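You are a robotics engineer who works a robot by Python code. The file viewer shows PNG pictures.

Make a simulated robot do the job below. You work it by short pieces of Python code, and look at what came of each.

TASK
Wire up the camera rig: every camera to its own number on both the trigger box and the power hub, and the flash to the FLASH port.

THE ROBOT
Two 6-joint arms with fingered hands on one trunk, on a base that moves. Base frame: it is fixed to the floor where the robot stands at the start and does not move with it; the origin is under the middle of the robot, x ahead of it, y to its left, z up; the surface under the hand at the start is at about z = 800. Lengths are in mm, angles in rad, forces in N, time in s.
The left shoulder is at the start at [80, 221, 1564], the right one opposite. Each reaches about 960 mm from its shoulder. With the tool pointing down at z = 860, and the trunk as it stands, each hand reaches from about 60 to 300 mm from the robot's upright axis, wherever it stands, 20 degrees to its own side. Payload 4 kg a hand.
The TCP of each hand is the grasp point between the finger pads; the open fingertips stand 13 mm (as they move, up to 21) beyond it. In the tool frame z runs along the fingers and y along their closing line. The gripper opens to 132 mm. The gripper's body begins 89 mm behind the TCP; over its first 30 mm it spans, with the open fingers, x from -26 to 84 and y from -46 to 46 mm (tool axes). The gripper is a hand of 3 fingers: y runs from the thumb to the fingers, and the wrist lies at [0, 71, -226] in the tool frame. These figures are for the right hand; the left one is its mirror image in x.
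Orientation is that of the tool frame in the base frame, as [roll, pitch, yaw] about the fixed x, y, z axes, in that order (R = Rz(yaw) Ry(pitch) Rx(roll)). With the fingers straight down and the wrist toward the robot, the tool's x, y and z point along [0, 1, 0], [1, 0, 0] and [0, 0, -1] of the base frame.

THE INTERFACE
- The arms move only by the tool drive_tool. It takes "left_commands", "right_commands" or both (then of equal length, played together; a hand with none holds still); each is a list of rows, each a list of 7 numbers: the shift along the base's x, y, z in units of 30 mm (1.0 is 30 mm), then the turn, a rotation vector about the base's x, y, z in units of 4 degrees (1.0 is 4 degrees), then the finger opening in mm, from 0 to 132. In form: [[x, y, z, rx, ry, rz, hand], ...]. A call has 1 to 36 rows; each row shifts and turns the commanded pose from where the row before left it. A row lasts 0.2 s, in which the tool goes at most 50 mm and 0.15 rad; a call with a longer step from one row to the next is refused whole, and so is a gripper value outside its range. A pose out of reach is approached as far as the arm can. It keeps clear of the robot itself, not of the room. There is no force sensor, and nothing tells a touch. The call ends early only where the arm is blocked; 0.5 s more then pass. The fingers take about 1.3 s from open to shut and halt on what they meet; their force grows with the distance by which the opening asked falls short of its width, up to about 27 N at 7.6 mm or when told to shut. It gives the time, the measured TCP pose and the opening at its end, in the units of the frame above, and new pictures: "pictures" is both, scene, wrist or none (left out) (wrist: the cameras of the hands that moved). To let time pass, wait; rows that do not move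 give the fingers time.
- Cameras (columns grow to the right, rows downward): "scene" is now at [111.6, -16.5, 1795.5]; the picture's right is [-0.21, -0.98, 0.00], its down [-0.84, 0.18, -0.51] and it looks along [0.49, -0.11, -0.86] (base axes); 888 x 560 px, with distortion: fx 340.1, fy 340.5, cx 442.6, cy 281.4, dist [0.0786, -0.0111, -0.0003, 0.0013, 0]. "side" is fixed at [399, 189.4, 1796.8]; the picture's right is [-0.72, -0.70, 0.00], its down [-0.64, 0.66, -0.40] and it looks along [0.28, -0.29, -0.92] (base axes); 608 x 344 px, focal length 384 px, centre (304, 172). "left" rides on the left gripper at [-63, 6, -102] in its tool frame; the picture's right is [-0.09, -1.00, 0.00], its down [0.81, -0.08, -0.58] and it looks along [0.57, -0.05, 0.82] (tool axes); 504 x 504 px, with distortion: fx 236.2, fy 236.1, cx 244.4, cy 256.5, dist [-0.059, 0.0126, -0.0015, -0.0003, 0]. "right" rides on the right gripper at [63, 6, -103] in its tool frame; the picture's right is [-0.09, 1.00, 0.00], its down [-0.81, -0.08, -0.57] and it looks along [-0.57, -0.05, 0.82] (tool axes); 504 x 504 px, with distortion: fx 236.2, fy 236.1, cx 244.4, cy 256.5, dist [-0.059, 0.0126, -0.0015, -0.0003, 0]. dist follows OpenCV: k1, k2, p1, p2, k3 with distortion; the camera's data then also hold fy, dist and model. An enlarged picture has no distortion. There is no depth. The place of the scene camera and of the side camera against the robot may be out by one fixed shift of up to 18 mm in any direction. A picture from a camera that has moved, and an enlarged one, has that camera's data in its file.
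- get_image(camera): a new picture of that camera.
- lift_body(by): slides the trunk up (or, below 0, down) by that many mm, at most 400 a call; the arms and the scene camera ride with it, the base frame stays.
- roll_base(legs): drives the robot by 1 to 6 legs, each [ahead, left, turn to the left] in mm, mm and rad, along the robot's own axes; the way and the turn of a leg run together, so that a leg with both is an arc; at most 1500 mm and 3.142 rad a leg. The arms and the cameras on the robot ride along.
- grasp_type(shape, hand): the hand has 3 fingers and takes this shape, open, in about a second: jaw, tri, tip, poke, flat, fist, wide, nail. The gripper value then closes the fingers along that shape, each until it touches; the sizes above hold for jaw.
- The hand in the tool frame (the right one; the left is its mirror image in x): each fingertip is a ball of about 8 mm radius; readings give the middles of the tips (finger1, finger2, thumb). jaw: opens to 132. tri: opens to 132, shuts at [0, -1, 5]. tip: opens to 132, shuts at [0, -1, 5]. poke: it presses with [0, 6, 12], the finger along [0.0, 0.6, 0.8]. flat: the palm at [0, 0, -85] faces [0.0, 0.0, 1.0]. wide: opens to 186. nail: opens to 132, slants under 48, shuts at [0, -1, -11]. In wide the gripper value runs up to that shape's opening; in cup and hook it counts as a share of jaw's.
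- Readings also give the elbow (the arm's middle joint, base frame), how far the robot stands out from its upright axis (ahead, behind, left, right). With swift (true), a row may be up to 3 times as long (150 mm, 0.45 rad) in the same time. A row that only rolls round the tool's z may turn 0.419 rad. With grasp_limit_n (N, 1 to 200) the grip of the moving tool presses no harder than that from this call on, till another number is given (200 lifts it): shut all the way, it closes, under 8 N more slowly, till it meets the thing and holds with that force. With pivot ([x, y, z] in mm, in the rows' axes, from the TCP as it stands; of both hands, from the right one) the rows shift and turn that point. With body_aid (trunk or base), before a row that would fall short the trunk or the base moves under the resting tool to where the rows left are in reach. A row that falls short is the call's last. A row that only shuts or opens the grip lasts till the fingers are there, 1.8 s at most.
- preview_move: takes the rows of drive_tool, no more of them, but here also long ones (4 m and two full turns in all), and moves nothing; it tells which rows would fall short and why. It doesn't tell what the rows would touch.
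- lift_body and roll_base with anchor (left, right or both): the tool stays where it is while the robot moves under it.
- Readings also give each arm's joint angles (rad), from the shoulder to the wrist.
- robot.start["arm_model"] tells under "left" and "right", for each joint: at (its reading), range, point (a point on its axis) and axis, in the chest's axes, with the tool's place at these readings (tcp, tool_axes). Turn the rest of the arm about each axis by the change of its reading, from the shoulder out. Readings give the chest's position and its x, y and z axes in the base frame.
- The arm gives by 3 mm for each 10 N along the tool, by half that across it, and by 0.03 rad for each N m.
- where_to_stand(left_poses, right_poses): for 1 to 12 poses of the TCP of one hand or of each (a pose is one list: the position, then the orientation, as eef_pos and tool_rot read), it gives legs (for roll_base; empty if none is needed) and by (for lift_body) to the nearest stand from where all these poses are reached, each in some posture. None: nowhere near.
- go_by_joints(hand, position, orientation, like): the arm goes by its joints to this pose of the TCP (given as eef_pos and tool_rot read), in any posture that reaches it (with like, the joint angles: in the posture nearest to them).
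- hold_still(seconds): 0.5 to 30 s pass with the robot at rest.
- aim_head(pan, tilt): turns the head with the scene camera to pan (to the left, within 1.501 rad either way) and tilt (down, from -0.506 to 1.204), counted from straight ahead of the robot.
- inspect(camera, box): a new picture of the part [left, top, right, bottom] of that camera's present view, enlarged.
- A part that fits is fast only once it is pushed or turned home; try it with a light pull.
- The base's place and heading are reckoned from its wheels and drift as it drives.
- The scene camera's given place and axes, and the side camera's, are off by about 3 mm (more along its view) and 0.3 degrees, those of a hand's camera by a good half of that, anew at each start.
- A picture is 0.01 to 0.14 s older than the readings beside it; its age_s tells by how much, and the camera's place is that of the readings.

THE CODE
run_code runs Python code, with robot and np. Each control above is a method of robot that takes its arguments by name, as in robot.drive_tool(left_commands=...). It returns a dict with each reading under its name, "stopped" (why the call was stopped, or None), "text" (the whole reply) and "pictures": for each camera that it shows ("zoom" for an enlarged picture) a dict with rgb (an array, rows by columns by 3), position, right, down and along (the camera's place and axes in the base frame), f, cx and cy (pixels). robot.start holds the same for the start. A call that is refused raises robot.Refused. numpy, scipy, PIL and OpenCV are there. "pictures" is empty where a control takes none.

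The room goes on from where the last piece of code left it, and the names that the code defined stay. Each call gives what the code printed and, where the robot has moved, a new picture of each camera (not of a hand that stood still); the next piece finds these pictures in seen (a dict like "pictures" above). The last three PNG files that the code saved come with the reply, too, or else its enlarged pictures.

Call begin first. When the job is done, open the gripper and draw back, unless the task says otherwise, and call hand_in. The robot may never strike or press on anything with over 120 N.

Request:
begin()

```text
The code runs in /workdir/runs/start0.
time_s: 0.0
left_eef_pos: [729.1, 220.2, 1032.5]
left_tool_rot: [2.643, -0.001, 1.571]
left_finger_gap: 131.9
left_shape: jaw
left_fingertips: [[-12.5, 74.5, 5.1], [11.3, 73.8, 5.4], [-0.1, -75.0, 4.1]]
left_joint angles: [0.0, 0.639, 0.0, 0.99, 0.0, -1.824, 0.0]
left_elbow: [333.1, 220.0, 1286.3]
right_eef_pos: [628.2, -297.3, 985.7]
right_tool_rot: [-3.141, 0.001, 1.57]
right_finger_gap: 131.7
right_shape: jaw
right_fingertips: [[12.4, 73.9, 5.2], [-11.6, 74.2, 5.5], [0.4, -75.6, 4.8]]
right_joint angles: [0.122, 0.803, 0.0, 0.532, -0.087, -2.026, -0.133]
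right_elbow: [375.5, -256.9, 1332.7]
trunk travel left (down, up): [-817.0, 23.0]
robot x, y, heading: [2.1, 0.1, 0.002]
stands out: [807.0, 290.0, 292.0, 340.0]
chest position: [5.1, 0.3, 1563.7]
chest axes: [[1.0, 0.0, -0.0037], [0.0, 1.0, 0.0002], [0.0037, -0.0002, 1.0]]
head pan, tilt: [-0.211, 1.037]
at 0 s; pictures: scene, right, left, side
```

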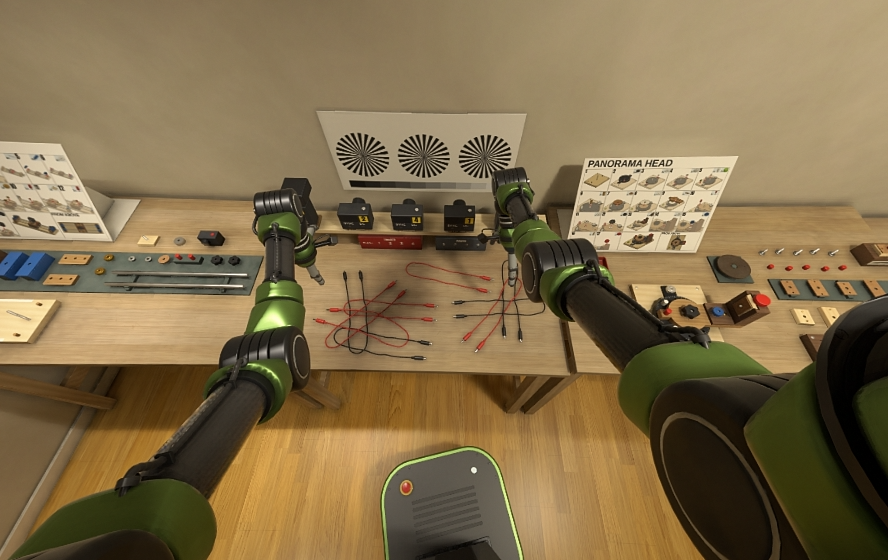

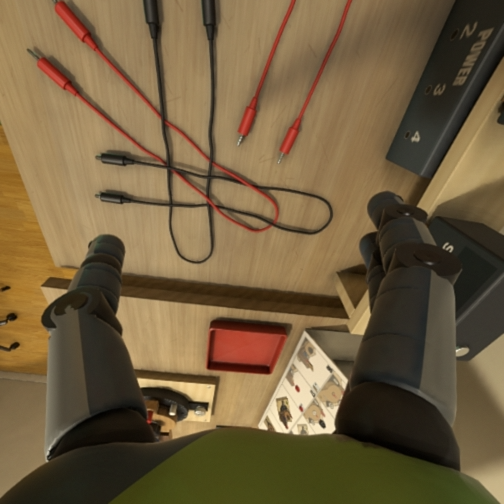

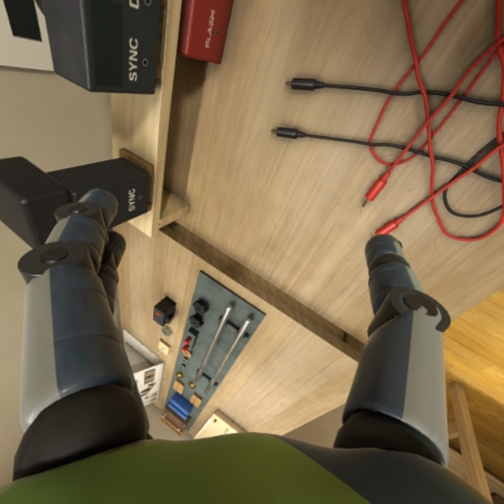

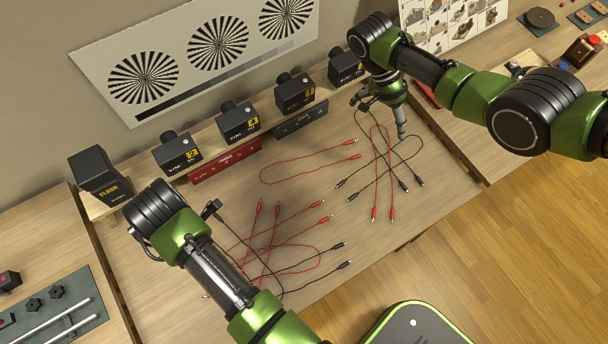

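```python
from PIL import Image
import json
print({k:(v if k not in('pictures',) else list(v.keys())) for k,v in robot.start.items() if k!='text'})
def save(p,name,s=1):
    im=Image.fromarray(p['rgb'])
    if s!=1: im=im.resize((int(im.width*s),int(im.height*s)),Image.LANCZOS)
    im.save(name)
r=robot.inspect(camera='scene',box=[290,170,560,370]); save(r['pictures']['zoom'],'a.png'); print({k:v for k,v in r['pictures']['zoom'].items() if k!='rgb'}, r['pictures']['zoom']['rgb'].shape)
r=robot.inspect(camera='side',box=[60,30,380,230]); save(r['pictures']['zoom'],'b.png')
r=robot.inspect(camera='side',box=[180,90,450,320]); save(r['pictures']['zoom'],'c.png')
```

```text
{'stopped': None, 'time_s': 0.0, 'left_eef_pos': [729.1, 220.2, 1032.5], 'left_tool_rot': [2.643, -0.001, 1.571], 'left_finger_gap': 131.9, 'left_shape': 'jaw', 'left_fingertips': [[-12.5, 74.5, 5.1], [11.3, 73.8, 5.4], [-0.1, -75.0, 4.1]], 'left_joint angles': [0.0, 0.639, 0.0, 0.99, 0.0, -1.824, 0.0], 'left_elbow': [333.1, 220.0, 1286.3], 'right_eef_pos': [628.2, -297.3, 985.7], 'right_tool_rot': [-3.141, 0.001, 1.57], 'right_finger_gap': 131.7, 'right_shape': 'jaw', 'right_fingertips': [[12.4, 73.9, 5.2], [-11.6, 74.2, 5.5], [0.4, -75.6, 4.8]], 'right_joint angles': [0.122, 0.803, 0.0, 0.532, -0.087, -2.026, -0.133], 'right_elbow': [375.5, -256.9, 1332.7], 'trunk travel left (down, up)': [-817.0, 23.0], 'robot x, y, heading': [2.1, 0.1, 0.002], 'stands out': [807.0, 290.0, 292.0, 340.0], 'chest position': [5.1, 0.3, 1563.7], 'chest axes': [[1.0, 0.0, -0.0037], [0.0, 1.0, 0.0002], [0.0037, -0.0002, 1.0]], 'head pan, tilt': [-0.211, 1.037], 'pictures': ['scene', 'right', 'left', 'side'], 'arm_model': {'left': {'at': [0.0, 0.63931, 0.0, 0.98978, 0.0, -1.82457, 0.00017], 'range': [[-1.8675, 1.8675], [-1.15192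, 2.16421], [0.0, 0.0], [0.03491, 2.56563], [-2.86234, 2.86234], [-2.00713, 2.00713], [-3.00197, 3.00197]], 'point': [[73.7, 221.2, 104.0], [74.1, 221.2, 0.4], [141.6, 221.2, -89.7], [329.4, 221.1, -276.9], [441.0, 221.1, -308.0], [673.1, 221.1, -293.6], [659.8, 221.1, -362.3]], 'axis': [[-0.0037, 0.0002, 1.0], [0.0, -1.0, 0.0002], [0.0, 0.0, 0.0], [0.0, -1.0, 0.0002], [-0.9981, 0.0, -0.062], [0.0, -1.0, 0.0002], [0.1906, 0.0002, 0.9817]], 'slides': [False, False, False, False, False, False, False], 'tcp': [720.7, 221.1, -525.2], 'tool_axes': [[-0.0002, 1.0, -0.0001], [0.8745, 0.0002, 0.485], [0.485, 0.0, -0.8745]]}, 'right': {'at': [0.12182, 0.80215, 0.0, 0.53285, -0.08674, -2.02563, -0.13195], 'range': [[-1.8675, 1.8675], [-1.15192, 2.16421], [0.0, 0.0], [0.03491, 2.56563], [-2.86234, 2.86234], [-2.00713, 2.00713], [-3.00197, 3.00197]], 'point': [[73.7, -220.5, 104.1], [74.1, -220.5, 0.5], [154.7, -230.3, -77.4], [368.8, -256.5, -231.8], [465.8, -268.4, -293.9], [690.5, -295.9, -347.4], [645.8, -295.9, -401.3]], 'axis': [[0.0037, -0.0002, -1.0], [-0.1216, -0.9926, -0.0002], [0.0, 0.0, 0.0], [-0.1216, -0.9926, -0.0002], [0.966, -0.1183, -0.23], [-0.1013, -0.9913, 0.0841], [-0.6381, -0.0001, -0.7699]], 'slides': [False, False, False, False, False, False, False], 'tcp': [621.1, -295.9, -573.4], 'tool_axes': [[0.0, 1.0, -0.0001], [1.0, 0.0, 0.0061], [0.0061, -0.0001, -1.0]]}}}
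{'position': array([ 111.6,  -16.5, 1795.5]), 'right': array([-2.098e-01, -9.778e-01,  6.000e-04]), 'down': array([-0.8432,  0.1806, -0.5063]), 'along': array([ 0.4949, -0.1067, -0.8624]), 'f': 963.9, 'cx': 492.6, 'cy': 312.5, 'age_s': 0.042} (562, 888, 3)
at 0 s; pictures: a.png, b.png, c.png
```

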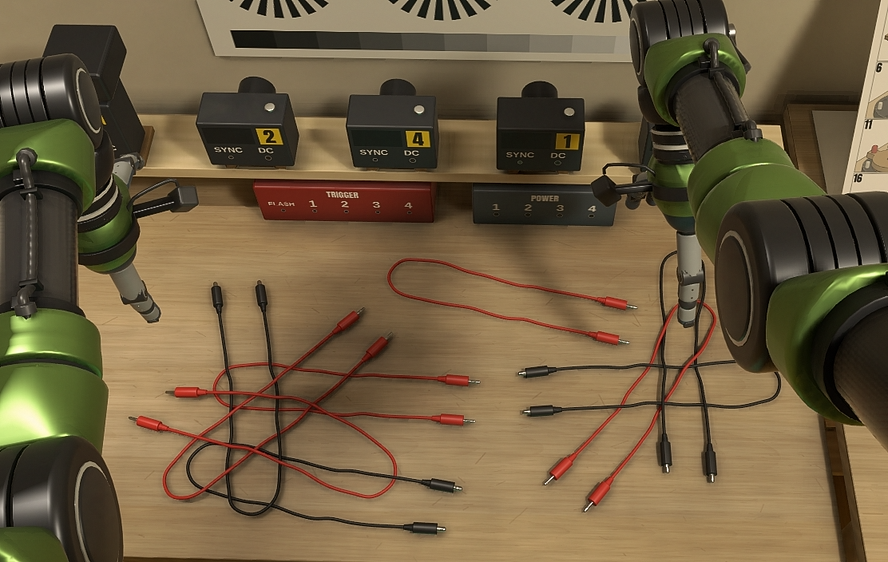

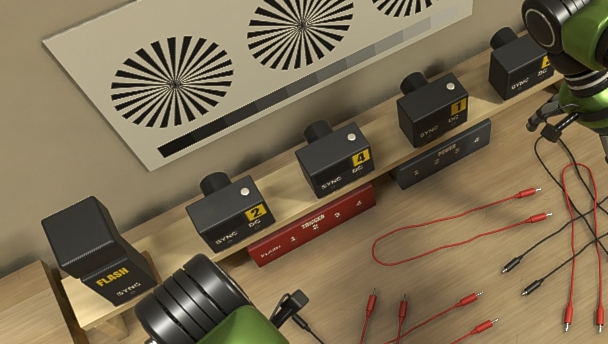

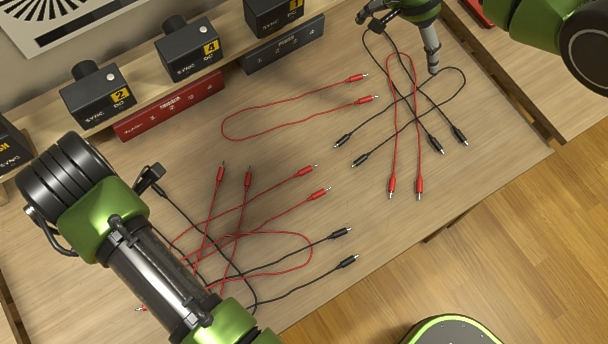

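```python
import time, cv2
from scipy.spatial.transform import Rotation as Rot
np.set_printoptions(precision=2,suppress=True,linewidth=150)
ST=dict(robot.start)
def upd(r):
    for k,v in r.items():
        if k not in('pictures','text'): ST[k]=v
    return r
def pose(h):
    return np.array(ST[h+'_eef_pos'],float), Rot.from_euler('xyz',ST[h+'_tool_rot']).as_matrix()
for k,p in robot.start['pictures'].items(): print(k,{a:b for a,b in p.items() if a!='rgb'})
def ray(p,u,v):
    if 'dist' in p and p['dist'] is not None:
        K=np.array([[p['f'],0,p['cx']],[0,p.get('fy',p['f']),p['cy']],[0,0,1.]])
        x,y=cv2.undistortPoints(np.array([[[u,v]]],float),K,np.array(p['dist'],float))[0,0]
    else:
        x,y=(u-p['cx'])/p['f'],(v-p['cy'])/p['f']
    d=np.array(p['right'])*x+np.array(p['down'])*y+np.array(p['along'])
    return np.array(p['position'],float),d/np.linalg.norm(d)
def onz(p,u,v,z):
    o,d=ray(p,u,v); return o+d*(z-o[2])/d[2]
def onx(p,u,v,x):
    o,d=ray(p,u,v); return o+d*(x-o[0])/d[0]
def proj(p,P):
    q=np.array(P,float)-np.array(p['position'])
    c=np.array([q@np.array(p['right']),q@np.array(p['down']),q@np.array(p['along'])])
    if 'dist' in p and p['dist'] is not None:
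        K=np.array([[p['f'],0,p['cx']],[0,p.get('fy',p['f']),p['cy']],[0,0,1.]])
        return cv2.projectPoints(c[None],np.zeros(3),np.zeros(3),K,np.array(p['dist'],float))[0][0,0]
    return np.array([p['cx']+p['f']*c[0]/c[2],p['cy']+p['f']*c[1]/c[2]])
def tri(rays):
    A=np.zeros((3,3));b=np.zeros(3)
    for o,d in rays:
        M=np.eye(3)-np.outer(d,d);A+=M;b+=M@o
    X=np.linalg.solve(A,b)
    return X,[round(float(np.linalg.norm((np.eye(3)-np.outer(d,d))@(X-o))),2) for o,d in rays]
def zoom(cam,box,name=None):
    r=robot.inspect(camera=cam,box=[int(round(b)) for b in box]); p=r['pictures']['zoom']
    if name: save(p,name)
    return p
Z1=zoom('right',[340,0,504,190],'a.png')
Z2=zoom('left',[60,0,330,240],'b.png')
Z3=zoom('right',[10,0,350,280],'c.png')
for z in (Z1,Z2,Z3): print({a:b for a,b in z.items() if a!='rgb'},z['rgb'].shape)
```

```text
scene {'position': array([ 111.6,  -16.5, 1795.5]), 'right': array([-0.21, -0.98,  0.  ]), 'down': array([-0.84,  0.18, -0.51]), 'along': array([ 0.49, -0.11, -0.86]), 'f': 340.1, 'cx': 442.6, 'cy': 281.4, 'fy': 340.5, 'dist': array([ 0.08, -0.01, -0.  ,  0.  ,  0.  ]), 'model': 'radial', 'age_s': 0.042}
right {'position': array([ 633.7, -234.9, 1088.9]), 'right': array([ 1.  , -0.09, -0.  ]), 'down': array([-0.07, -0.81,  0.57]), 'along': array([-0.05, -0.57, -0.82]), 'f': 236.2, 'cx': 244.4, 'cy': 256.5, 'fy': 236.1, 'dist': array([-0.06,  0.01, -0.  , -0.  ,  0.  ]), 'model': 'radial', 'age_s': 0.022}
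left {'position': array([ 685.2,  157.4, 1126.4]), 'right': array([-0.88, -0.09, -0.48]), 'down': array([-0.34,  0.81,  0.47]), 'along': array([ 0.34,  0.57, -0.74]), 'f': 236.2, 'cx': 244.4, 'cy': 256.5, 'fy': 236.1, 'dist': array([-0.06,  0.01, -0.  , -0.  ,  0.  ]), 'model': 'radial', 'age_s': 0.022}
side {'position': array([ 399. ,  189.4, 1796.8]), 'right': array([-0.72, -0.7 ,  0.  ]), 'down': array([-0.64,  0.66, -0.4 ]), 'along': array([ 0.28, -0.29, -0.92]), 'f': 384.4, 'cx': 304.0, 'cy': 172.0, 'age_s': 0.047}
{'position': array([ 633.7, -234.9, 1088.9]), 'right': array([ 1.  , -0.09, -0.  ]), 'down': array([-0.07, -0.81,  0.57]), 'along': array([-0.05, -0.57, -0.82]), 'f': 577.5, 'cx': -184.4, 'cy': 668.6, 'age_s': 0.022} (504, 504, 3)
{'position': array([ 685.2,  157.4, 1126.4]), 'right': array([-0.88, -0.09, -0.48]), 'down': array([-0.34,  0.81,  0.47]), 'along': array([ 0.34,  0.57, -0.74]), 'f': 414.0, 'cx': 344.8, 'cy': 493.3, 'age_s': 0.022} (504, 504, 3)
{'position': array([ 633.7, -234.9, 1088.9]), 'right': array([ 1.  , -0.09, -0.  ]), 'down': array([-0.07, -0.81,  0.57]), 'along': array([-0.05, -0.57, -0.82]), 'f': 328.2, 'cx': 347.9, 'cy': 391.1, 'age_s': 0.022} (504, 504, 3)
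at 0 s; pictures: a.png, b.png, c.png
```

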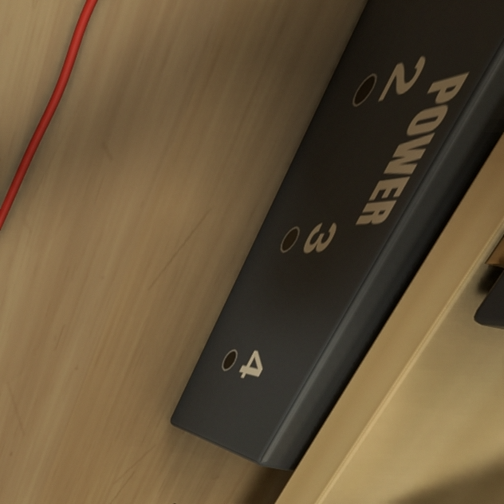

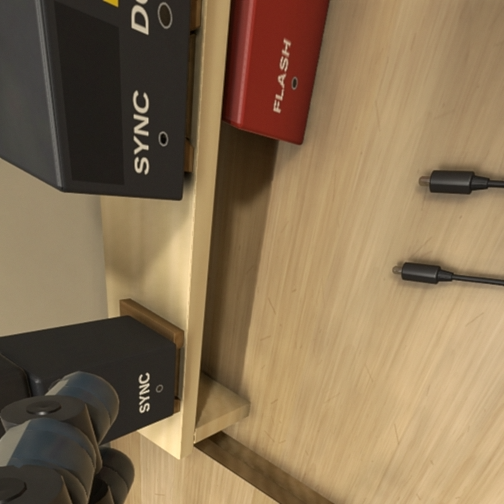

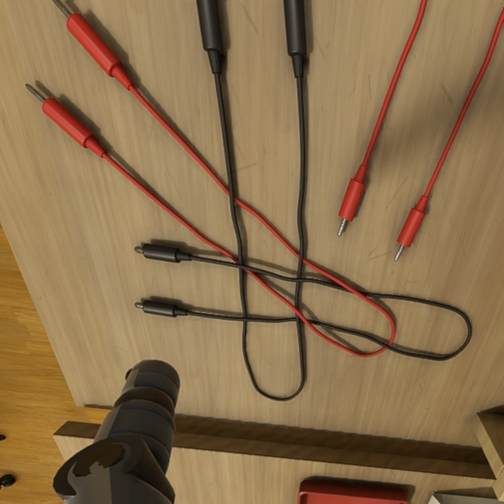

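```python
from scipy.optimize import least_squares
AM=robot.start['arm_model']
def chest():
    return np.array(ST['chest position'],float), np.array(ST['chest axes'],float).T
def fk(h,q,ch=None,pts=False):
    m=AM[h]; R=np.eye(3); t=np.zeros(3); P=[]
    for i in range(7):
        a=np.array(m['axis'][i]); p=np.array(m['point'][i])
        P.append(R@p+t)
        if np.linalg.norm(a)<.5: continue
        Ri=Rot.from_rotvec(a/np.linalg.norm(a)*(q[i]-m['at'][i])).as_matrix()
        t=t+R@(p-Ri@p); R=R@Ri
    c,C=ch or chest()
    pos=c+C@(R@np.array(m['tcp'])+t); Rt=C@R@np.array(m['tool_axes']).T
    if pts: return pos,Rt,[c+C@p for p in P]
    return pos,Rt
def ik(h,pos,R,q0=None,ch=None):
    q0=np.array(ST[h+'_joint angles'] if q0 is None else q0,float); idx=[0,1,3,4,5,6]
    rg=np.array(AM[h]['range'])[idx]
    def f(x):
        q=np.zeros(7);q[idx]=x;p,Rr=fk(h,q,ch)
        return np.r_[(p-pos),300*Rot.from_matrix(Rr@R.T).as_rotvec()]
    s=least_squares(f,np.clip(q0[idx],rg[:,0]+1e-3,rg[:,1]-1e-3),bounds=(rg[:,0],rg[:,1]))
    q=np.zeros(7);q[idx]=s.x
    return q,np.linalg.norm(s.fun)
def Rw(h,yaw=0,tilt=0,roll=0):
    """yaw (deg): direction of plug-forward; tilt (deg): fingers lean forward; roll (deg) about forward axis"""
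    th=np.radians(tilt); f=np.array([1.,0,0]);u=np.array([0,0,1.])
    z=-u*np.cos(th)+f*np.sin(th); x=(-f*np.cos(th)-u*np.sin(th))*(1 if h=='right' else -1)
    R=np.c_[x,np.cross(z,x),z]
    return Rot.from_euler('z',yaw,degrees=True).as_matrix()@Rot.from_euler('x',roll,degrees=True).as_matrix()@R
for h in('left','right'):
    print(fk(h,ST[h+'_joint angles'])[0],pose(h)[0])
S=robot.start['pictures']
# rough places
P1=dict(position=np.array([111.6,-16.5,1795.5]),right=S['scene']['right'],down=S['scene']['down'],along=S['scene']['along'],f=963.9,cx=492.6,cy=312.5)
print('pow4',tri([ray(P1,592,216),ray(Z1,230,360)]))
print('pow3',tri([ray(P1,559,216),ray(Z1,290,239)]))
print('pow2',tri([ray(P1,527,215),ray(Z1,365,90)]))
print('trigF',tri([ray(P1,283,212),ray(Z2,294,83)]))
print('cam2 sync',tri([ray(P1,231,158),ray(Z2,163,138)]))
print('cam2 dc',tri([ray(P1,268,158),ray(Z2,165,13)]))
print('blk plug',tri([ray(P1,217,298),ray(Z2,420,273)]),tri([ray(P1,262,296),ray(Z2,450,182)]))
print('red plug',tri([ray(P1,617,302),ray(Z3,412,227)]),tri([ray(P1,610,339),ray(Z3,351,199)]))
for h,y in(('right',-150),('right',50),('right',-330),('left',150),('left',330),('left',-50)):
  for tilt in (0,20,35):
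    q,e=ik(h,np.array([760,y,820.]),Rw(h,0,tilt)); print(h,y,tilt,q,round(e,1))
```

```text
[ 723.88  221.49 1035.79] [ 729.1  220.2 1032.5]
[ 624.17 -295.56  988.22] [ 628.2 -297.3  985.7]
pow4 (array([ 809.58, -291.93,  792.39]), [8.46, 8.46])
pow3 (array([ 793.3 , -244.63,  830.71]), [8.55, 8.55])
pow2 (array([ 801.3 , -206.87,  832.9 ]), [8.24, 8.24])
trigF (array([916.19,  91.84, 773.4 ]), [9.22, 9.22])
cam2 sync (array([887.53, 134.15, 927.36]), [10.98, 10.98])
cam2 dc (array([890.74,  91.12, 913.83]), [10.26, 10.26])
blk plug (array([822.71, 199.93, 723.2 ]), [3.1, 3.1]) (array([806.07, 137.26, 735.99]), [0.33, 0.33])
red plug (array([ 683.83, -292.66,  769.5 ]), [5.14, 5.14]) (array([ 631.49, -266.82,  777.87]), [6.35, 6.35])
right -150 0 [-0.19  0.8   0.    0.21 -0.75 -1.07 -0.98] 124.4
right -150 20 [-0.21  0.74  0.    0.21 -0.94 -0.92 -0.66] 87.2
right -150 35 [-0.23  0.68  0.    0.21 -1.16 -0.84 -0.33] 72.4
right 50 0 [-0.45  0.83  0.    0.21 -0.64 -1.16 -0.81] 168.1
right 50 20 [-0.49  0.78  0.    0.21 -0.83 -1.05 -0.53] 135.0
right 50 35 [-0.52  0.74  0.    0.21 -1.01 -0.99 -0.27] 122.4
right -330 0 [ 0.07  0.79  0.    0.21 -0.84 -0.94 -1.14] 117.2
right -330 20 [ 0.08  0.73  0.    0.21 -1.03 -0.75 -0.8 ] 79.0
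right -330 35 [ 0.09  0.67  0.    0.21 -1.3  -0.64 -0.43] 63.7
left 150 0 [-0.19  0.8   0.    0.21 -0.75 -1.07 -0.98] 124.6
left 150 20 [-0.21  0.74  0.    0.21 -0.94 -0.92 -0.66] 87.3
left 150 35 [-0.23  0.68  0.    0.21 -1.16 -0.84 -0.33] 72.6
left 330 0 [ 0.07  0.79  0.    0.21 -0.84 -0.94 -1.14] 117.2
left 330 20 [ 0.08  0.73  0.    0.21 -1.03 -0.75 -0.8 ] 79.0
left 330 35 [ 0.08  0.67  0.    0.21 -1.3  -0.64 -0.43] 63.6
left -50 0 [-0.45  0.83  0.    0.21 -0.64 -1.16 -0.81] 168.4
left -50 20 [-0.49  0.78  0.    0.21 -0.83 -1.05 -0.53] 135.4
left -50 35 [-0.52  0.74  0.    0.21 -1.01 -0.99 -0.26] 122.8
at 0 s; pictures: none, as the robot has not moved
```

```python
c0,C0=chest()
def scan(cz,cx=0):
    ch=(np.array([c0[0]+cx,c0[1],cz]),C0)
    print('chest z',cz,'dx',cx)
    for P,yaw,tilt in [((830,-250,810),0,30),((830,100,810),0,30),((830,-350,910),0,30),((830,130,910),0,30),((830,-100,810),0,10),((600,-200,790),0,0),((600,-200,790),0,30),((550,-200,790),90,0),((550,-200,790),-90,0),((550,-200,790),180,0),((550,-200,790),-170,30),((550,-200,790),90,30),((550,-200,790),-90,30)]:
        best=None
        for q0 in ([0,.5,0,1,-1,-1,-.5],[0,.5,0,1,1,-1,.5],[0,.5,0,1,0,-1.8,0],[0,.5,0,1,1,-1,2.5],[0,.5,0,1,-1,-1,-2.5]):
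            q,e=ik('right',np.array(P,float),Rw('right',yaw,tilt),q0,ch)
            if best is None or e<best[1]-.5: best=(q,e)
        print('  ',P,yaw,tilt,best[0],round(best[1],1),fk('right',best[0],ch,True)[2][3])
for cz in (1400,1300,1200): scan(cz)
```

```text
chest z 1400 dx 0
   (830, -250, 810) 0 30 [-0.06  0.91  0.    0.21 -0.99 -0.89 -0.76] 27.9 [ 397.88 -201.77 1199.66]
   (830, 100, 810) 0 30 [-0.53  0.96  0.    0.21 -0.89 -1.14 -0.51] 108.5 [ 363.6   -54.95 1216.03]
   (830, -350, 910) 0 30 [ 0.09  0.84  0.    0.63 -0.78 -1.04 -1.21] 0.0 [ 382.26 -248.21 1177.74]
   (830, 130, 910) 0 30 [-0.57  1.08  0.    0.21 -0.86 -1.27 -0.58] 82.8 [ 373.47  -32.55 1257.72]
   (830, -100, 810) 0 10 [-0.25  0.98  0.    0.21 -0.75 -1.18 -0.96] 86.1 [ 402.02 -137.21 1224.09]
   (600, -200, 790) 0 0 [-0.17  0.43  0.    1.08 -0.69 -1.63 -1.4 ] 0.0 [ 266.05 -187.53 1074.41]
   (600, -200, 790) 0 30 [-0.22  0.1   0.    1.44 -0.82 -1.32 -1.04] 0.0 [ 154.36 -203.41 1031.16]
   (550, -200, 790) 90 0 [-0.08  0.05  0.    1.6  -0.1  -0.95 -3.  ] 12.8 [ 135.19 -215.64 1027.42]
   (550, -200, 790) -90 0 [-0.04  0.63  0.    0.65  0.03 -2.01  0.04] 35.4 [ 331.76 -210.64 1120.49]
   (550, -200, 790) 180 0 [ 0.11  0.25  0.    1.34  0.7  -1.66  1.5 ] 0.0 [ 209.27 -234.14 1046.63]
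   (550, -200, 790) -170 30 [ 0.05  0.86  0.    0.21  0.58 -1.7   1.43] 3.3 [ 388.02 -235.7  1184.54]
   (550, -200, 790) 90 30 [ 0.23  0.08  0.    1.47 -2.47  0.99 -0.25] 0.0 [ 146.77 -235.8  1029.64]
   (550, -200, 790) -90 30 [-0.24  0.71  0.    0.46 -0.24 -2.01  0.44] 16.6 [ 344.05 -155.01 1139.97]
chest z 1300 dx 0
   (830, -250, 810) 0 30 [-0.06  0.83  0.    0.65 -0.81 -1.16 -1.09] 0.0 [ 380.96 -200.79 1075.07]
   (830, 100, 810) 0 30 [-0.54  1.08  0.    0.21 -0.86 -1.27 -0.6 ] 70.3 [ 378.65  -42.29 1156.03]
   (830, -350, 910) 0 30 [ 0.09  0.81  0.    0.97 -0.68 -1.28 -1.44] 0.0 [ 376.42 -247.67 1069.93]
   (830, 130, 910) 0 30 [-0.57  1.21  0.    0.21 -0.84 -1.4  -0.68] 55.8 [ 384.86  -22.36 1202.55]
   (830, -100, 810) 0 10 [-0.26  1.11  0.    0.21 -0.73 -1.33 -1.06] 51.5 [ 420.25 -130.52 1166.95]
   (600, -200, 790) 0 0 [-0.17  0.42  0.    1.39 -0.72 -1.86 -1.59] 0.0 [ 263.66 -187.95  973.01]
   (600, -200, 790) 0 30 [-0.22  0.11  0.    1.73 -0.79 -1.52 -1.25] 0.0 [ 155.53 -203.15  931.41]
   (550, -200, 790) 90 0 [-0.09  0.08  0.    1.85 -0.1  -1.23 -3.  ] 19.3 [ 145.15 -214.2   929.07]
   (550, -200, 790) -90 0 [-0.04  1.08  0.    0.03  0.03 -1.98  0.04] 83.5 [ 427.12 -207.22 1155.65]
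   (550, -200, 790) 180 0 [ 0.11  0.27  0.    1.61  0.73 -1.87  1.69] 0.0 [ 214.42 -234.69  948.59]
   (550, -200, 790) -170 30 [ 0.04  0.75  0.    0.68  0.65 -2.01  1.68] 26.4 [ 361.99 -232.53 1051.21]
   (550, -200, 790) 90 30 [ 0.23  0.09  0.    1.75 -2.56  1.22 -0.06] 0.0 [ 148.36 -236.17  929.95]
   (550, -200, 790) -90 30 [-0.24  1.04  0.    0.03 -0.22 -2.01  0.48] 61.2 [ 411.75 -138.62 1142.51]
chest z 1200 dx 0
   (830, -250, 810) 0 30 [-0.06  0.81  0.    0.98 -0.75 -1.38 -1.32] 0.0 [ 375.83 -201.12  968.34]
   (830, 100, 810) 0 30 [-0.54  1.21  0.    0.21 -0.85 -1.4  -0.7 ] 43.0 [ 390.74  -32.26 1101.58]
   (830, -350, 910) 0 30 [ 0.09  0.89  0.    1.12 -0.65 -1.46 -1.58] 0.0 [ 393.19 -249.23  993.59]
   (830, 130, 910) 0 30 [-0.58  1.34  0.    0.21 -0.84 -1.51 -0.78] 39.7 [ 392.14  -15.87 1150.97]
   (830, -100, 810) 0 10 [-0.26  1.24  0.    0.21 -0.72 -1.47 -1.16] 27.8 [ 433.93 -125.72 1114.47]
   (600, -200, 790) 0 0 [-0.17  0.48  0.    1.57 -0.79 -2.01 -1.78] 12.5 [ 282.66 -185.62  884.72]
   (600, -200, 790) 0 30 [-0.22  0.19  0.    1.94 -0.8  -1.72 -1.45] 0.0 [ 183.43 -196.93  838.65]
   (550, -200, 790) 90 0 [-0.09  0.18  0.    2.04 -0.1  -1.52 -3.  ] 26.5 [ 182.35 -210.66  837.72]
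   (550, -200, 790) -90 0 [-0.04  1.18  0.    0.03  0.03 -2.01  0.04] 130.0 [ 439.83 -205.99 1091.32]
   (550, -200, 790) 180 0 [ 0.1   0.33  0.    1.79  0.8  -2.01  1.89] 16.4 [ 237.32 -236.01  858.34]
   (550, -200, 790) -170 30 [ 0.05  1.19  0.    0.03  0.62 -1.96  1.58] 68.4 [ 441.52 -237.38 1097.52]
   (550, -200, 790) 90 30 [ 0.21  0.17  0.    1.97  0.52 -1.47 -3.  ] 9.9 [ 177.85 -241.55  836.97]
   (550, -200, 790) -90 30 [-0.23  1.13  0.    0.03 -0.24 -2.01  0.48] 118.4 [ 425.08 -138.53 1074.48]
at 0 s; pictures: none, as the robot has not moved
```

```python
GRIP={'left':132.,'right':132.}
def rows_to(p0,R0,p1,R1,g,step=40,astep=0.13,n=None):
    dp=np.array(p1,float)-p0; rv=Rot.from_matrix(R1@R0.T).as_rotvec()
    n=n or max(1,int(np.ceil(max(np.linalg.norm(dp)/step,np.linalg.norm(rv)/astep))))
    return [list(map(float,np.r_[dp/n/30,np.degrees(rv)/n/4,g]))]*n
def rep(h):
    p,R=pose(h); print(h,'pos',p,'gap',ST[h+'_finger_gap'],'q',np.array(ST[h+'_joint angles']),'t',ST['time_s'])
def drive(h,rows,**kw):
    r=None
    for i in range(0,len(rows),36):
        r=upd(robot.drive_tool(**{h+'_commands':rows[i:i+36]},**kw))
        if r['stopped']: print('STOPPED:',r['stopped']); break
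    return r
def move(h,pos=None,R=None,g=None,step=40,astep=0.13,**kw):
    p0,R0=pose(h)
    if g is not None: GRIP[h]=float(g)
    r=drive(h,rows_to(p0,R0,p0 if pos is None else pos,R0 if R is None else R,GRIP[h],step,astep),**kw)
    return r
def err(h,pos,R):
    p,Rr=pose(h); return p-np.array(pos), np.degrees(Rot.from_matrix(Rr@R.T).as_rotvec())
def prev(h,pos,R):
    p0,R0=pose(h); rows=rows_to(p0,R0,pos,R,GRIP[h])
    r=robot.preview_move(**{h+'_commands':rows[:36]}); print(r['text'])
prev('right',[600,-200,1100],Rw('right',0,30))
prev('left',[600,200,1100],Rw('left',0,30))
```

```text
right hand would fall short: row 1, 2, 3, 4, 5, 6, 7, 8, 9, 10, 11, 12, 13 (row 1: joint 5 at its end (1 is at the shoulder); short by 11.0 mm and 0.105 rad; another posture of the arm reaches the last pose; with body_aid the robot looks for a place from which the rows are in reach)
right fingertips at the last pose, as now bent (base frame): [[589.0, -124.0, 1091.0], [610.0, -124.0, 1103.0], [599.0, -273.0, 1098.0]]
every row is in reach
left fingertips at the last pose, as now bent (base frame): [[590.0, 126.0, 1092.0], [611.0, 126.0, 1104.0], [600.0, 275.0, 1098.0]]
at 0 s; pictures: scene, side
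```

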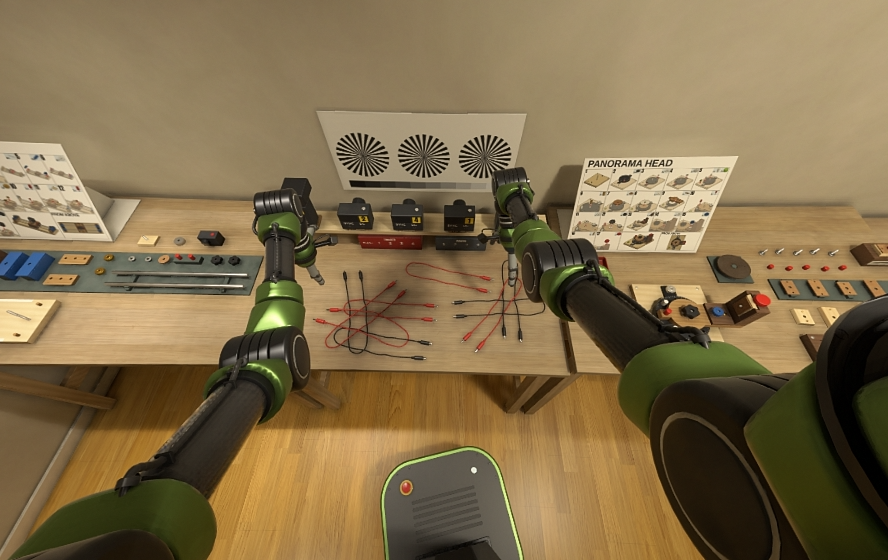

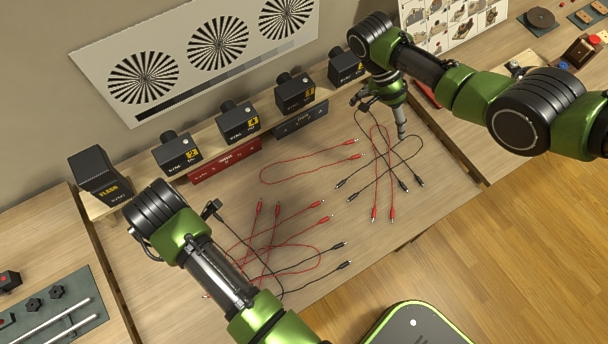

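```python
p,R=pose('right')
move('right',p+[30,0,30],Rot.from_euler('y',-28,degrees=True).as_matrix()@R); rep('right')
prev('right',[600,-230,1100],Rw('right',0,30))
move('right',[600,-230,1100],Rw('right',0,30)); rep('right'); print(err('right',[600,-230,1100],Rw('right',0,30)))
move('left',[600,230,1100],Rw('left',0,30)); rep('left'); print(err('left',[600,230,1100],Rw('left',0,30)))
print(ST['chest position'])
```

```text
right pos [ 631.3 -296.7  985.4] gap 131.7 q [ 0.12  0.79  0.    0.56 -0.09 -2.03 -0.13] t 0.9
right hand would fall short: row 1, 2, 3, 4, 5, 6, 7, 8, 9, 10, 11, 12, 13 (row 1: joint 5 at its end (1 is at the shoulder); short by 10.0 mm and 0.105 rad; another posture of the arm reaches the last pose; with body_aid the robot looks for a place from which the rows are in reach)
right fingertips at the last pose, as now bent (base frame): [[589.0, -156.0, 1092.0], [610.0, -156.0, 1104.0], [599.0, -305.0, 1098.0]]
right pos [ 631.7 -296.7  986.3] gap 131.7 q [ 0.12  0.79  0.    0.56 -0.1  -2.02 -0.14] t 1.8
(array([  31.7,  -66.7, -113.7]), array([ 23.73,  22.83, -86.66]))
left pos [ 598.1  230.3 1101.5] gap 131.9 q [-0.15  0.1   0.    1.88 -0.76 -1.58 -1.4 ] t 5.7
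(array([-1.9,  0.3,  1.5]), array([-0.18, -0.02, -0.22]))
[3.8, -0.6, 1563.5]
at 6 s; pictures: scene, left, side
```

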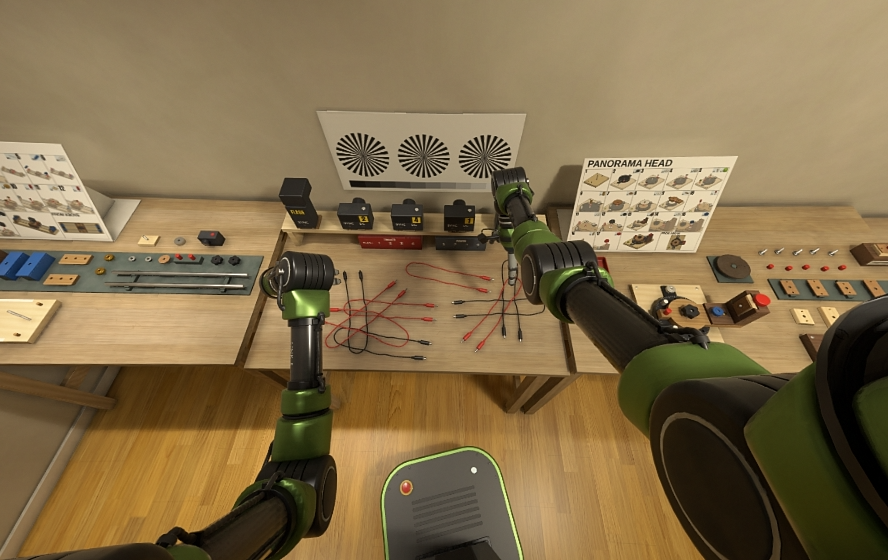

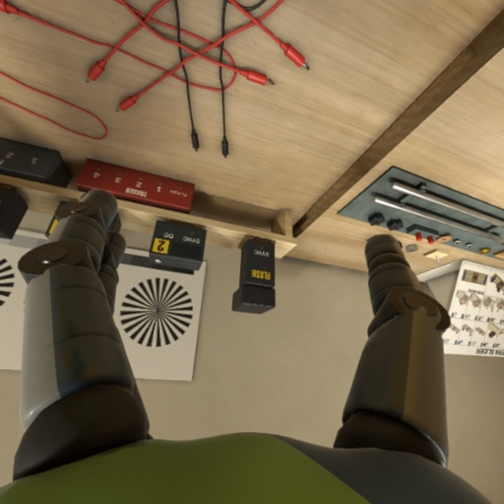

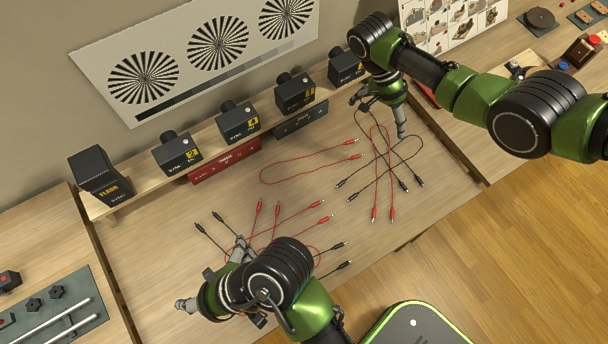

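```python
p,R=pose('right')
for dp,ang in (([0,0,0],-28),([-20,0,0],-28),([-40,0,-10],-20)):
    R1=Rot.from_euler('y',ang,degrees=True).as_matrix()@R
    print(ik('right',p+dp,R1)); prev('right',p+dp,R1)
```

```text
(array([ 0.14,  0.36,  0.  ,  1.3 , -0.04, -1.85, -0.16]), np.float64(4.2447350164028634e-13))
right hand would fall short: row 1, 2, 3, 4 (row 1: joint 5 at its end (1 is at the shoulder); short by 1.0 mm and 0.105 rad; another posture of the arm reaches the last pose; with body_aid the robot looks for a place from which the rows are in reach)
right fingertips at the last pose, as now bent (base frame): [[696.0, -283.0, 1019.0], [696.0, -307.0, 1019.0], [565.0, -297.0, 948.0]]
(array([ 0.15,  0.3 ,  0.  ,  1.38, -0.04, -1.87, -0.17]), np.float64(1.3515456143402654e-13))
right hand would fall short: row 1, 2, 3, 4 (row 1: joint 5 at its end (1 is at the shoulder); short by 5.0 mm and 0.122 rad; another posture of the arm reaches the last pose; with body_aid the robot looks for a place from which the rows are in reach)
right fingertips at the last pose, as now bent (base frame): [[676.0, -283.0, 1019.0], [676.0, -307.0, 1019.0], [545.0, -297.0, 948.0]]
(array([ 0.15,  0.34,  0.  ,  1.31, -0.07, -1.98, -0.18]), np.float64(1.4084698416044866e-12))
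right hand would fall short: row 1, 2, 3 (row 1: joint 5 at its end (1 is at the shoulder); short by 13.0 mm and 0.105 rad; another posture of the arm reaches the last pose; with body_aid the robot looks for a place from which the rows are in reach)
right fingertips at the last pose, as now bent (base frame): [[660.0, -283.0, 1000.0], [660.0, -307.0, 1000.0], [521.0, -297.0, 948.0]]
at 6 s; pictures: scene, side
```

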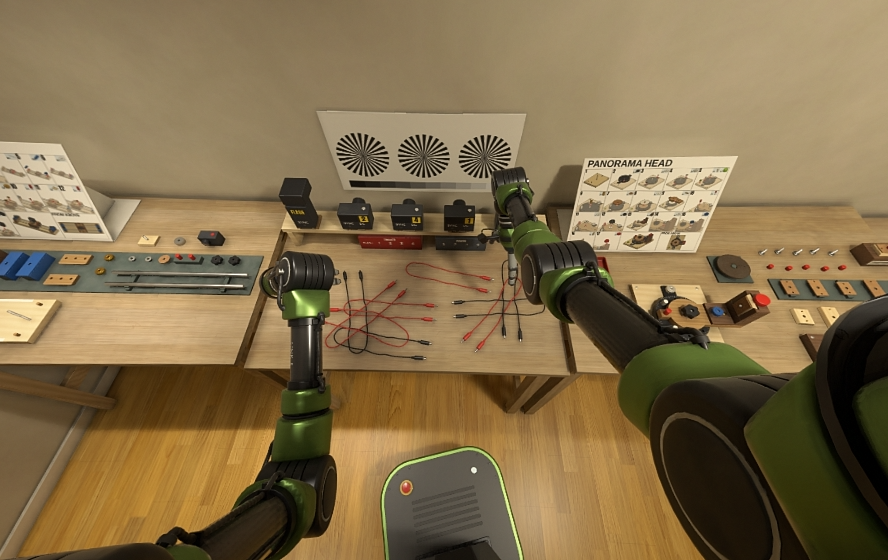

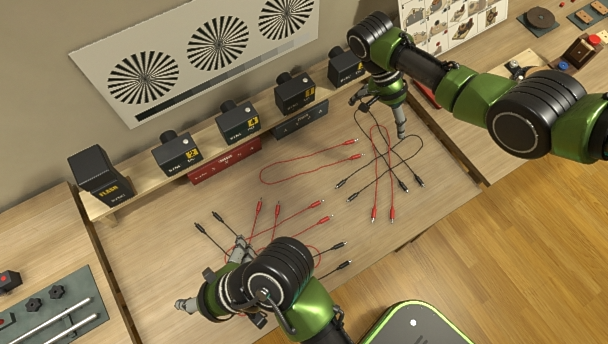

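```python
def jpath(h,qs,step=40,astep=.125):
    """rows following joint interpolation through qs, from present joints"""
    q0=np.array(ST[h+'_joint angles'],float); rows=[]; pts=[]
    for q1 in qs:
        q1=np.array(q1,float); n=1
        while True:
            Ps=[fk(h,q0+(q1-q0)*i/n) for i in range(n+1)]
            if all(np.linalg.norm(Ps[i+1][0]-Ps[i][0])<=step and Rot.from_matrix(Ps[i+1][1]@Ps[i][1].T).magnitude()<=astep for i in range(n)): break
            n+=1
        for i in range(n):
            rows+=rows_to(*Ps[i],*Ps[i+1],GRIP[h],n=1); pts.append(Ps[i+1][0])
        q0=q1
    return rows,np.array(pts)
q=np.array(ST['right_joint angles']); qa=q+[0,-.15,0,.3,0,.25,0]
qt,e=ik('right',np.array([600,-230,1100.]),Rw('right',0,30),ST['left_joint angles']); print(qt,e)
rows,pts=jpath('right',[qa,qt]); print(pts)
print(robot.preview_move(right_commands=rows)['text'])
```

```text
[-0.15  0.12  0.    1.85 -0.77 -1.57 -1.39] 2.781146774882921e-13
[[ 643.04 -298.2   983.47]
 [ 660.4  -300.22  982.19]
 [ 677.13 -302.09  983.75]
 [ 692.99 -303.76  988.15]
 [ 695.51 -295.15  991.95]
 [ 696.41 -286.48  996.53]
 [ 695.7  -277.92 1001.81]
 [ 693.42 -269.62 1007.74]
 [ 689.63 -261.75 1014.26]
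 [ 684.38 -254.45 1021.35]
 [ 677.75 -247.87 1029.  ]
 [ 669.83 -242.11 1037.21]
 [ 660.71 -237.3  1046.  ]
 [ 650.48 -233.53 1055.4 ]
 [ 639.21 -230.86 1065.45]
 [ 627.   -229.36 1076.2 ]
 [ 613.91 -229.07 1087.7 ]
 [ 600.   -230.   1100.  ]]
every row is in reach
right fingertips at the last pose, as now bent (base frame): [[596.0, -156.0, 1090.0], [617.0, -156.0, 1102.0], [606.0, -305.0, 1097.0]]
at 6 s; pictures: scene, side
```

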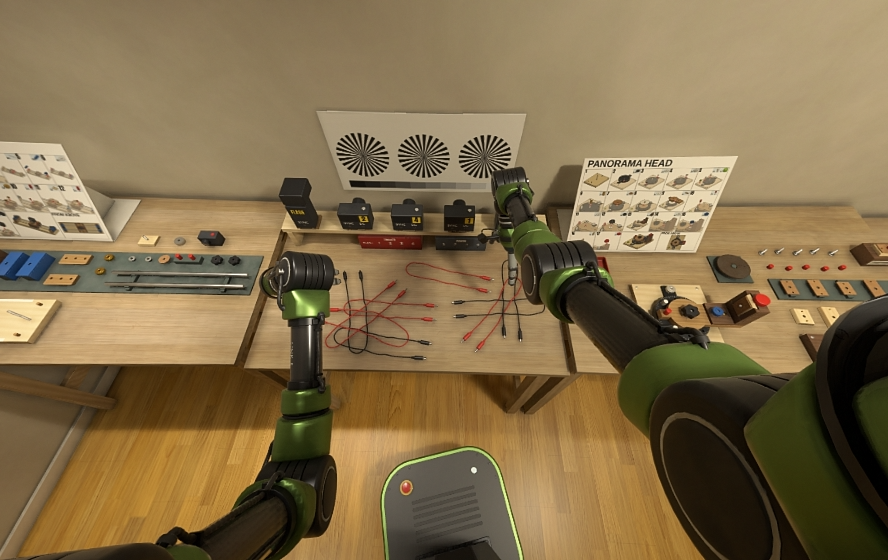

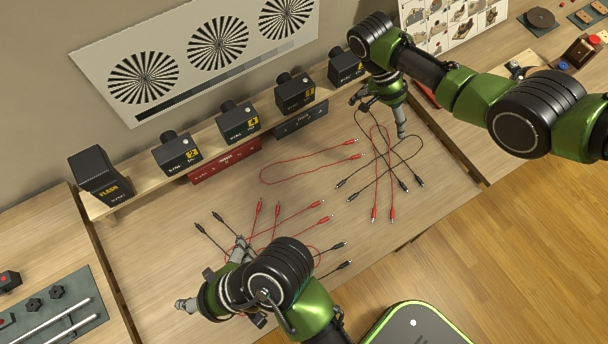

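```python
drive('right',rows); rep('right')
move('right',[600,-430,1150],Rw('right',0,30)); move('left',[600,400,1150],Rw('left',0,30))
upd(robot.lift_body(by=-190)); rep('right'); rep('left'); print(ST['chest position'])
r=upd(robot.aim_head(pan=-0.06,tilt=0.95))
```

```text
right pos [ 604.4 -229.3 1099.5] gap 131.7 q [-0.15  0.13  0.    1.85 -0.77 -1.58 -1.39] t 10.4
right pos [ 597.7 -429.6  959.7] gap 131.7 q [ 0.33  0.2   0.    1.91 -0.5  -1.41 -1.81] t 16.6
left pos [602.5 399.  960.6] gap 131.9 q [ 0.26  0.19  0.    1.92 -0.56 -1.45 -1.76] t 16.6
[4.2, 0.0, 1376.2]
at 18 s; pictures: scene, right, left, side
```

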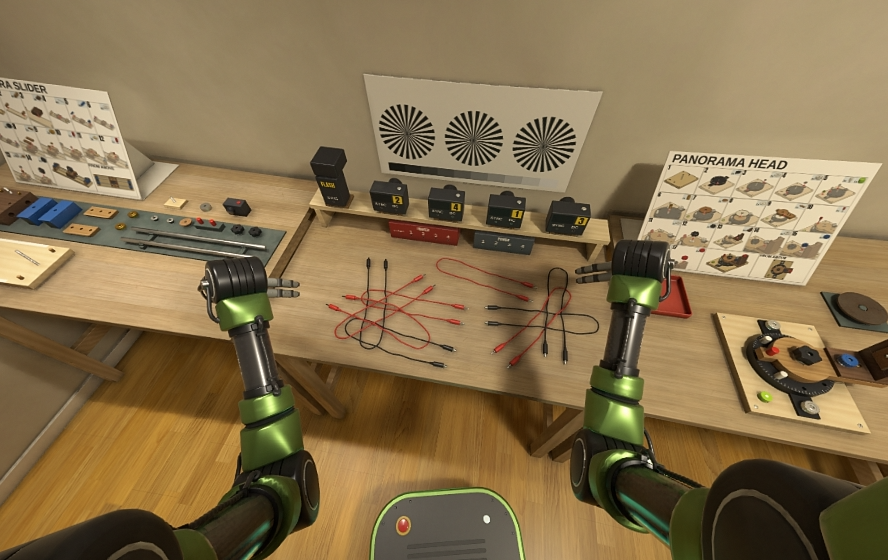

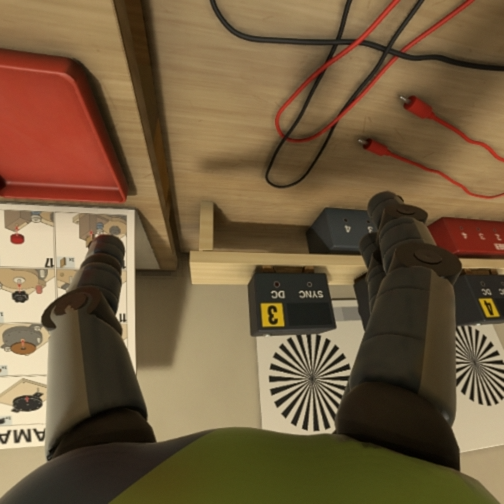

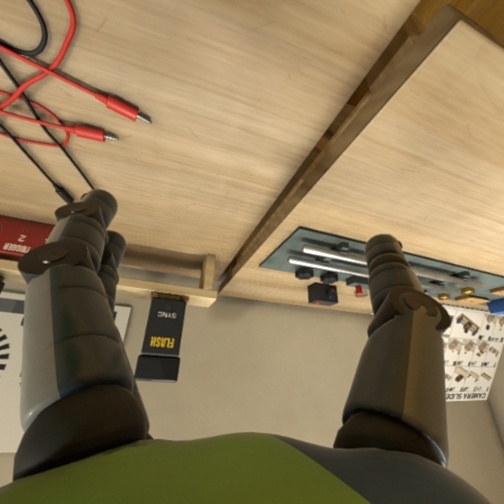

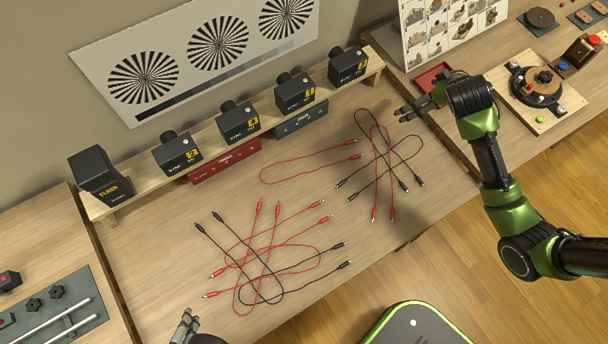

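```python
A=zoom('scene',[300,140,620,270],'a.png')
B=zoom('scene',[315,250,475,380],'b.png')
C=zoom('scene',[430,250,610,380],'c.png')
def info(p): print({a:b for a,b in p.items() if a!='rgb'},p['rgb'].shape)
info(A);info(B);info(C)
```

```text
{'position': array([ 116.7,   -5.2, 1613.8]), 'right': array([-0.06, -1.  ,  0.  ]), 'down': array([-0.81,  0.05, -0.58]), 'along': array([ 0.58, -0.03, -0.82]), 'f': 960.1, 'cx': 397.8, 'cy': 493.4, 'age_s': 0.021} (562, 888, 3)
{'position': array([ 116.7,   -5.2, 1613.8]), 'right': array([-0.06, -1.  ,  0.  ]), 'down': array([-0.81,  0.05, -0.58]), 'along': array([ 0.58, -0.03, -0.82]), 'f': 1481.7, 'cx': 648.7, 'cy': 136.2, 'age_s': 0.021} (562, 888, 3)
{'position': array([ 116.7,   -5.2, 1613.8]), 'right': array([-0.06, -1.  ,  0.  ]), 'down': array([-0.81,  0.05, -0.58]), 'along': array([ 0.58, -0.03, -0.82]), 'f': 1480.0, 'cx': 114.3, 'cy': 136.4, 'age_s': 0.021} (562, 888, 3)
at 18 s; pictures: a.png, b.png, c.png
```

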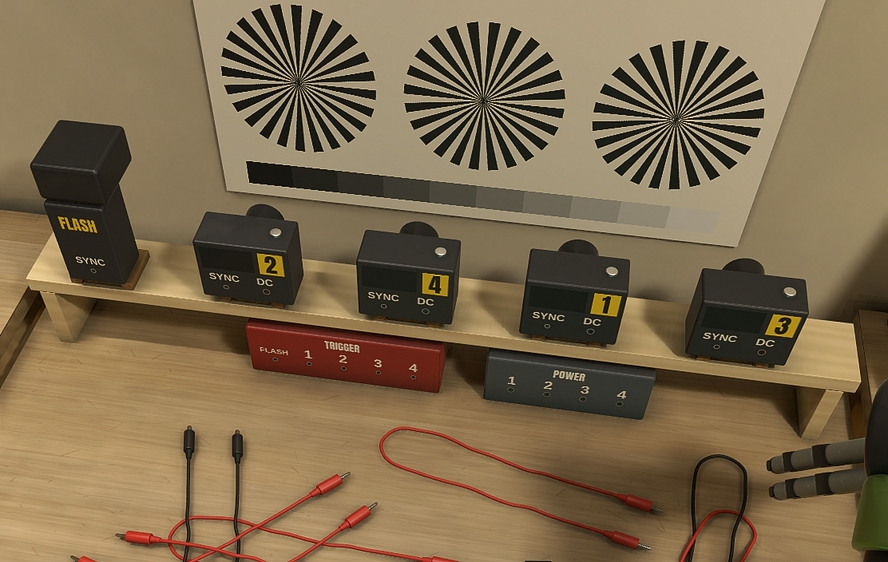

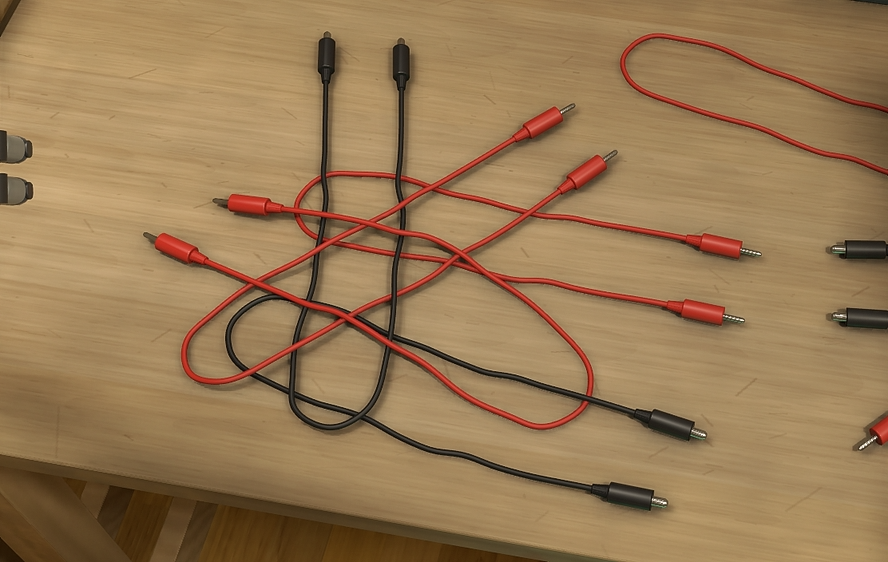

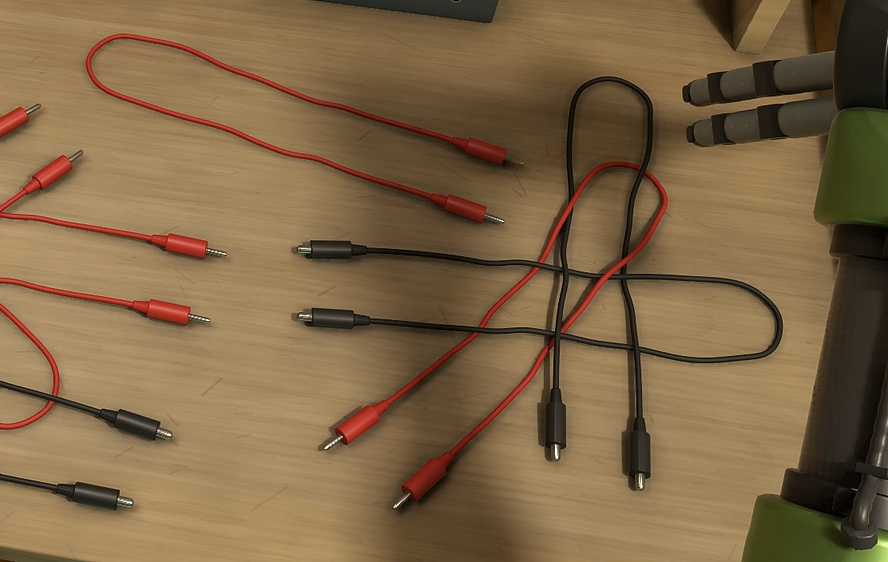

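```python
D=zoom('side',[60,30,380,230],'a.png'); info(D)
SOCK_A={'Fs':(94,271),'c2s':(223,289),'c2d':(267,293),'c4s':(383,309),'c4d':(426,314),'c1s':(547,329),'c1d':(591,333),'c3s':(720,349),'c3d':(762,353),
'tF':(276,361),'t1':(309,365),'t2':(343,369),'t3':(377,373),'t4':(413,377),'p1':(511,391),'p2':(547,395),'p3':(583,400),'p4':(620,404)}
for k,(u,v) in SOCK_A.items(): print(k,onz(A,u,v,820 if k[0] in'tp' else 915))
for nm,(u,v) in {'edgeL':(0,470),'edgeR':(560,560)}.items(): print(nm,onz(B,u,v,800))
```

```text
{'position': array([ 399. ,  189.4, 1796.8]), 'right': array([-0.72, -0.7 ,  0.  ]), 'down': array([-0.64,  0.66, -0.4 ]), 'along': array([ 0.28, -0.29, -0.92]), 'f': 661.1, 'cx': 448.5, 'cy': 244.2, 'age_s': 0.025} (344, 608, 3)
Fs [921.26 271.07 915.  ]
c2s [885.09 132.37 915.  ]
c2d [876.23  86.11 915.  ]
c4s [845.17 -33.92 915.  ]
c4d [835.21 -77.69 915.  ]
c1s [ 806.34 -198.67  915.  ]
c1d [ 798.05 -242.28  915.  ]
c3s [ 768.26 -366.95  915.  ]
c3d [ 760.35 -407.29  915.  ]
tF [868.66  86.42 820.  ]
t1 [860.33  49.46 820.  ]
t2 [851.99  11.62 820.  ]
t3 [843.7  -25.97 820.  ]
t4 [835.34 -65.53 820.  ]
p1 [ 808.32 -171.35  820.  ]
p2 [ 800.19 -209.88  820.  ]
p3 [ 790.68 -247.91  820.  ]
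p4 [ 782.59 -287.01  820.  ]
edgeL [478.18 350.22 800.  ]
edgeR [405.32  27.09 800.  ]
at 18 s; pictures: a.png
```

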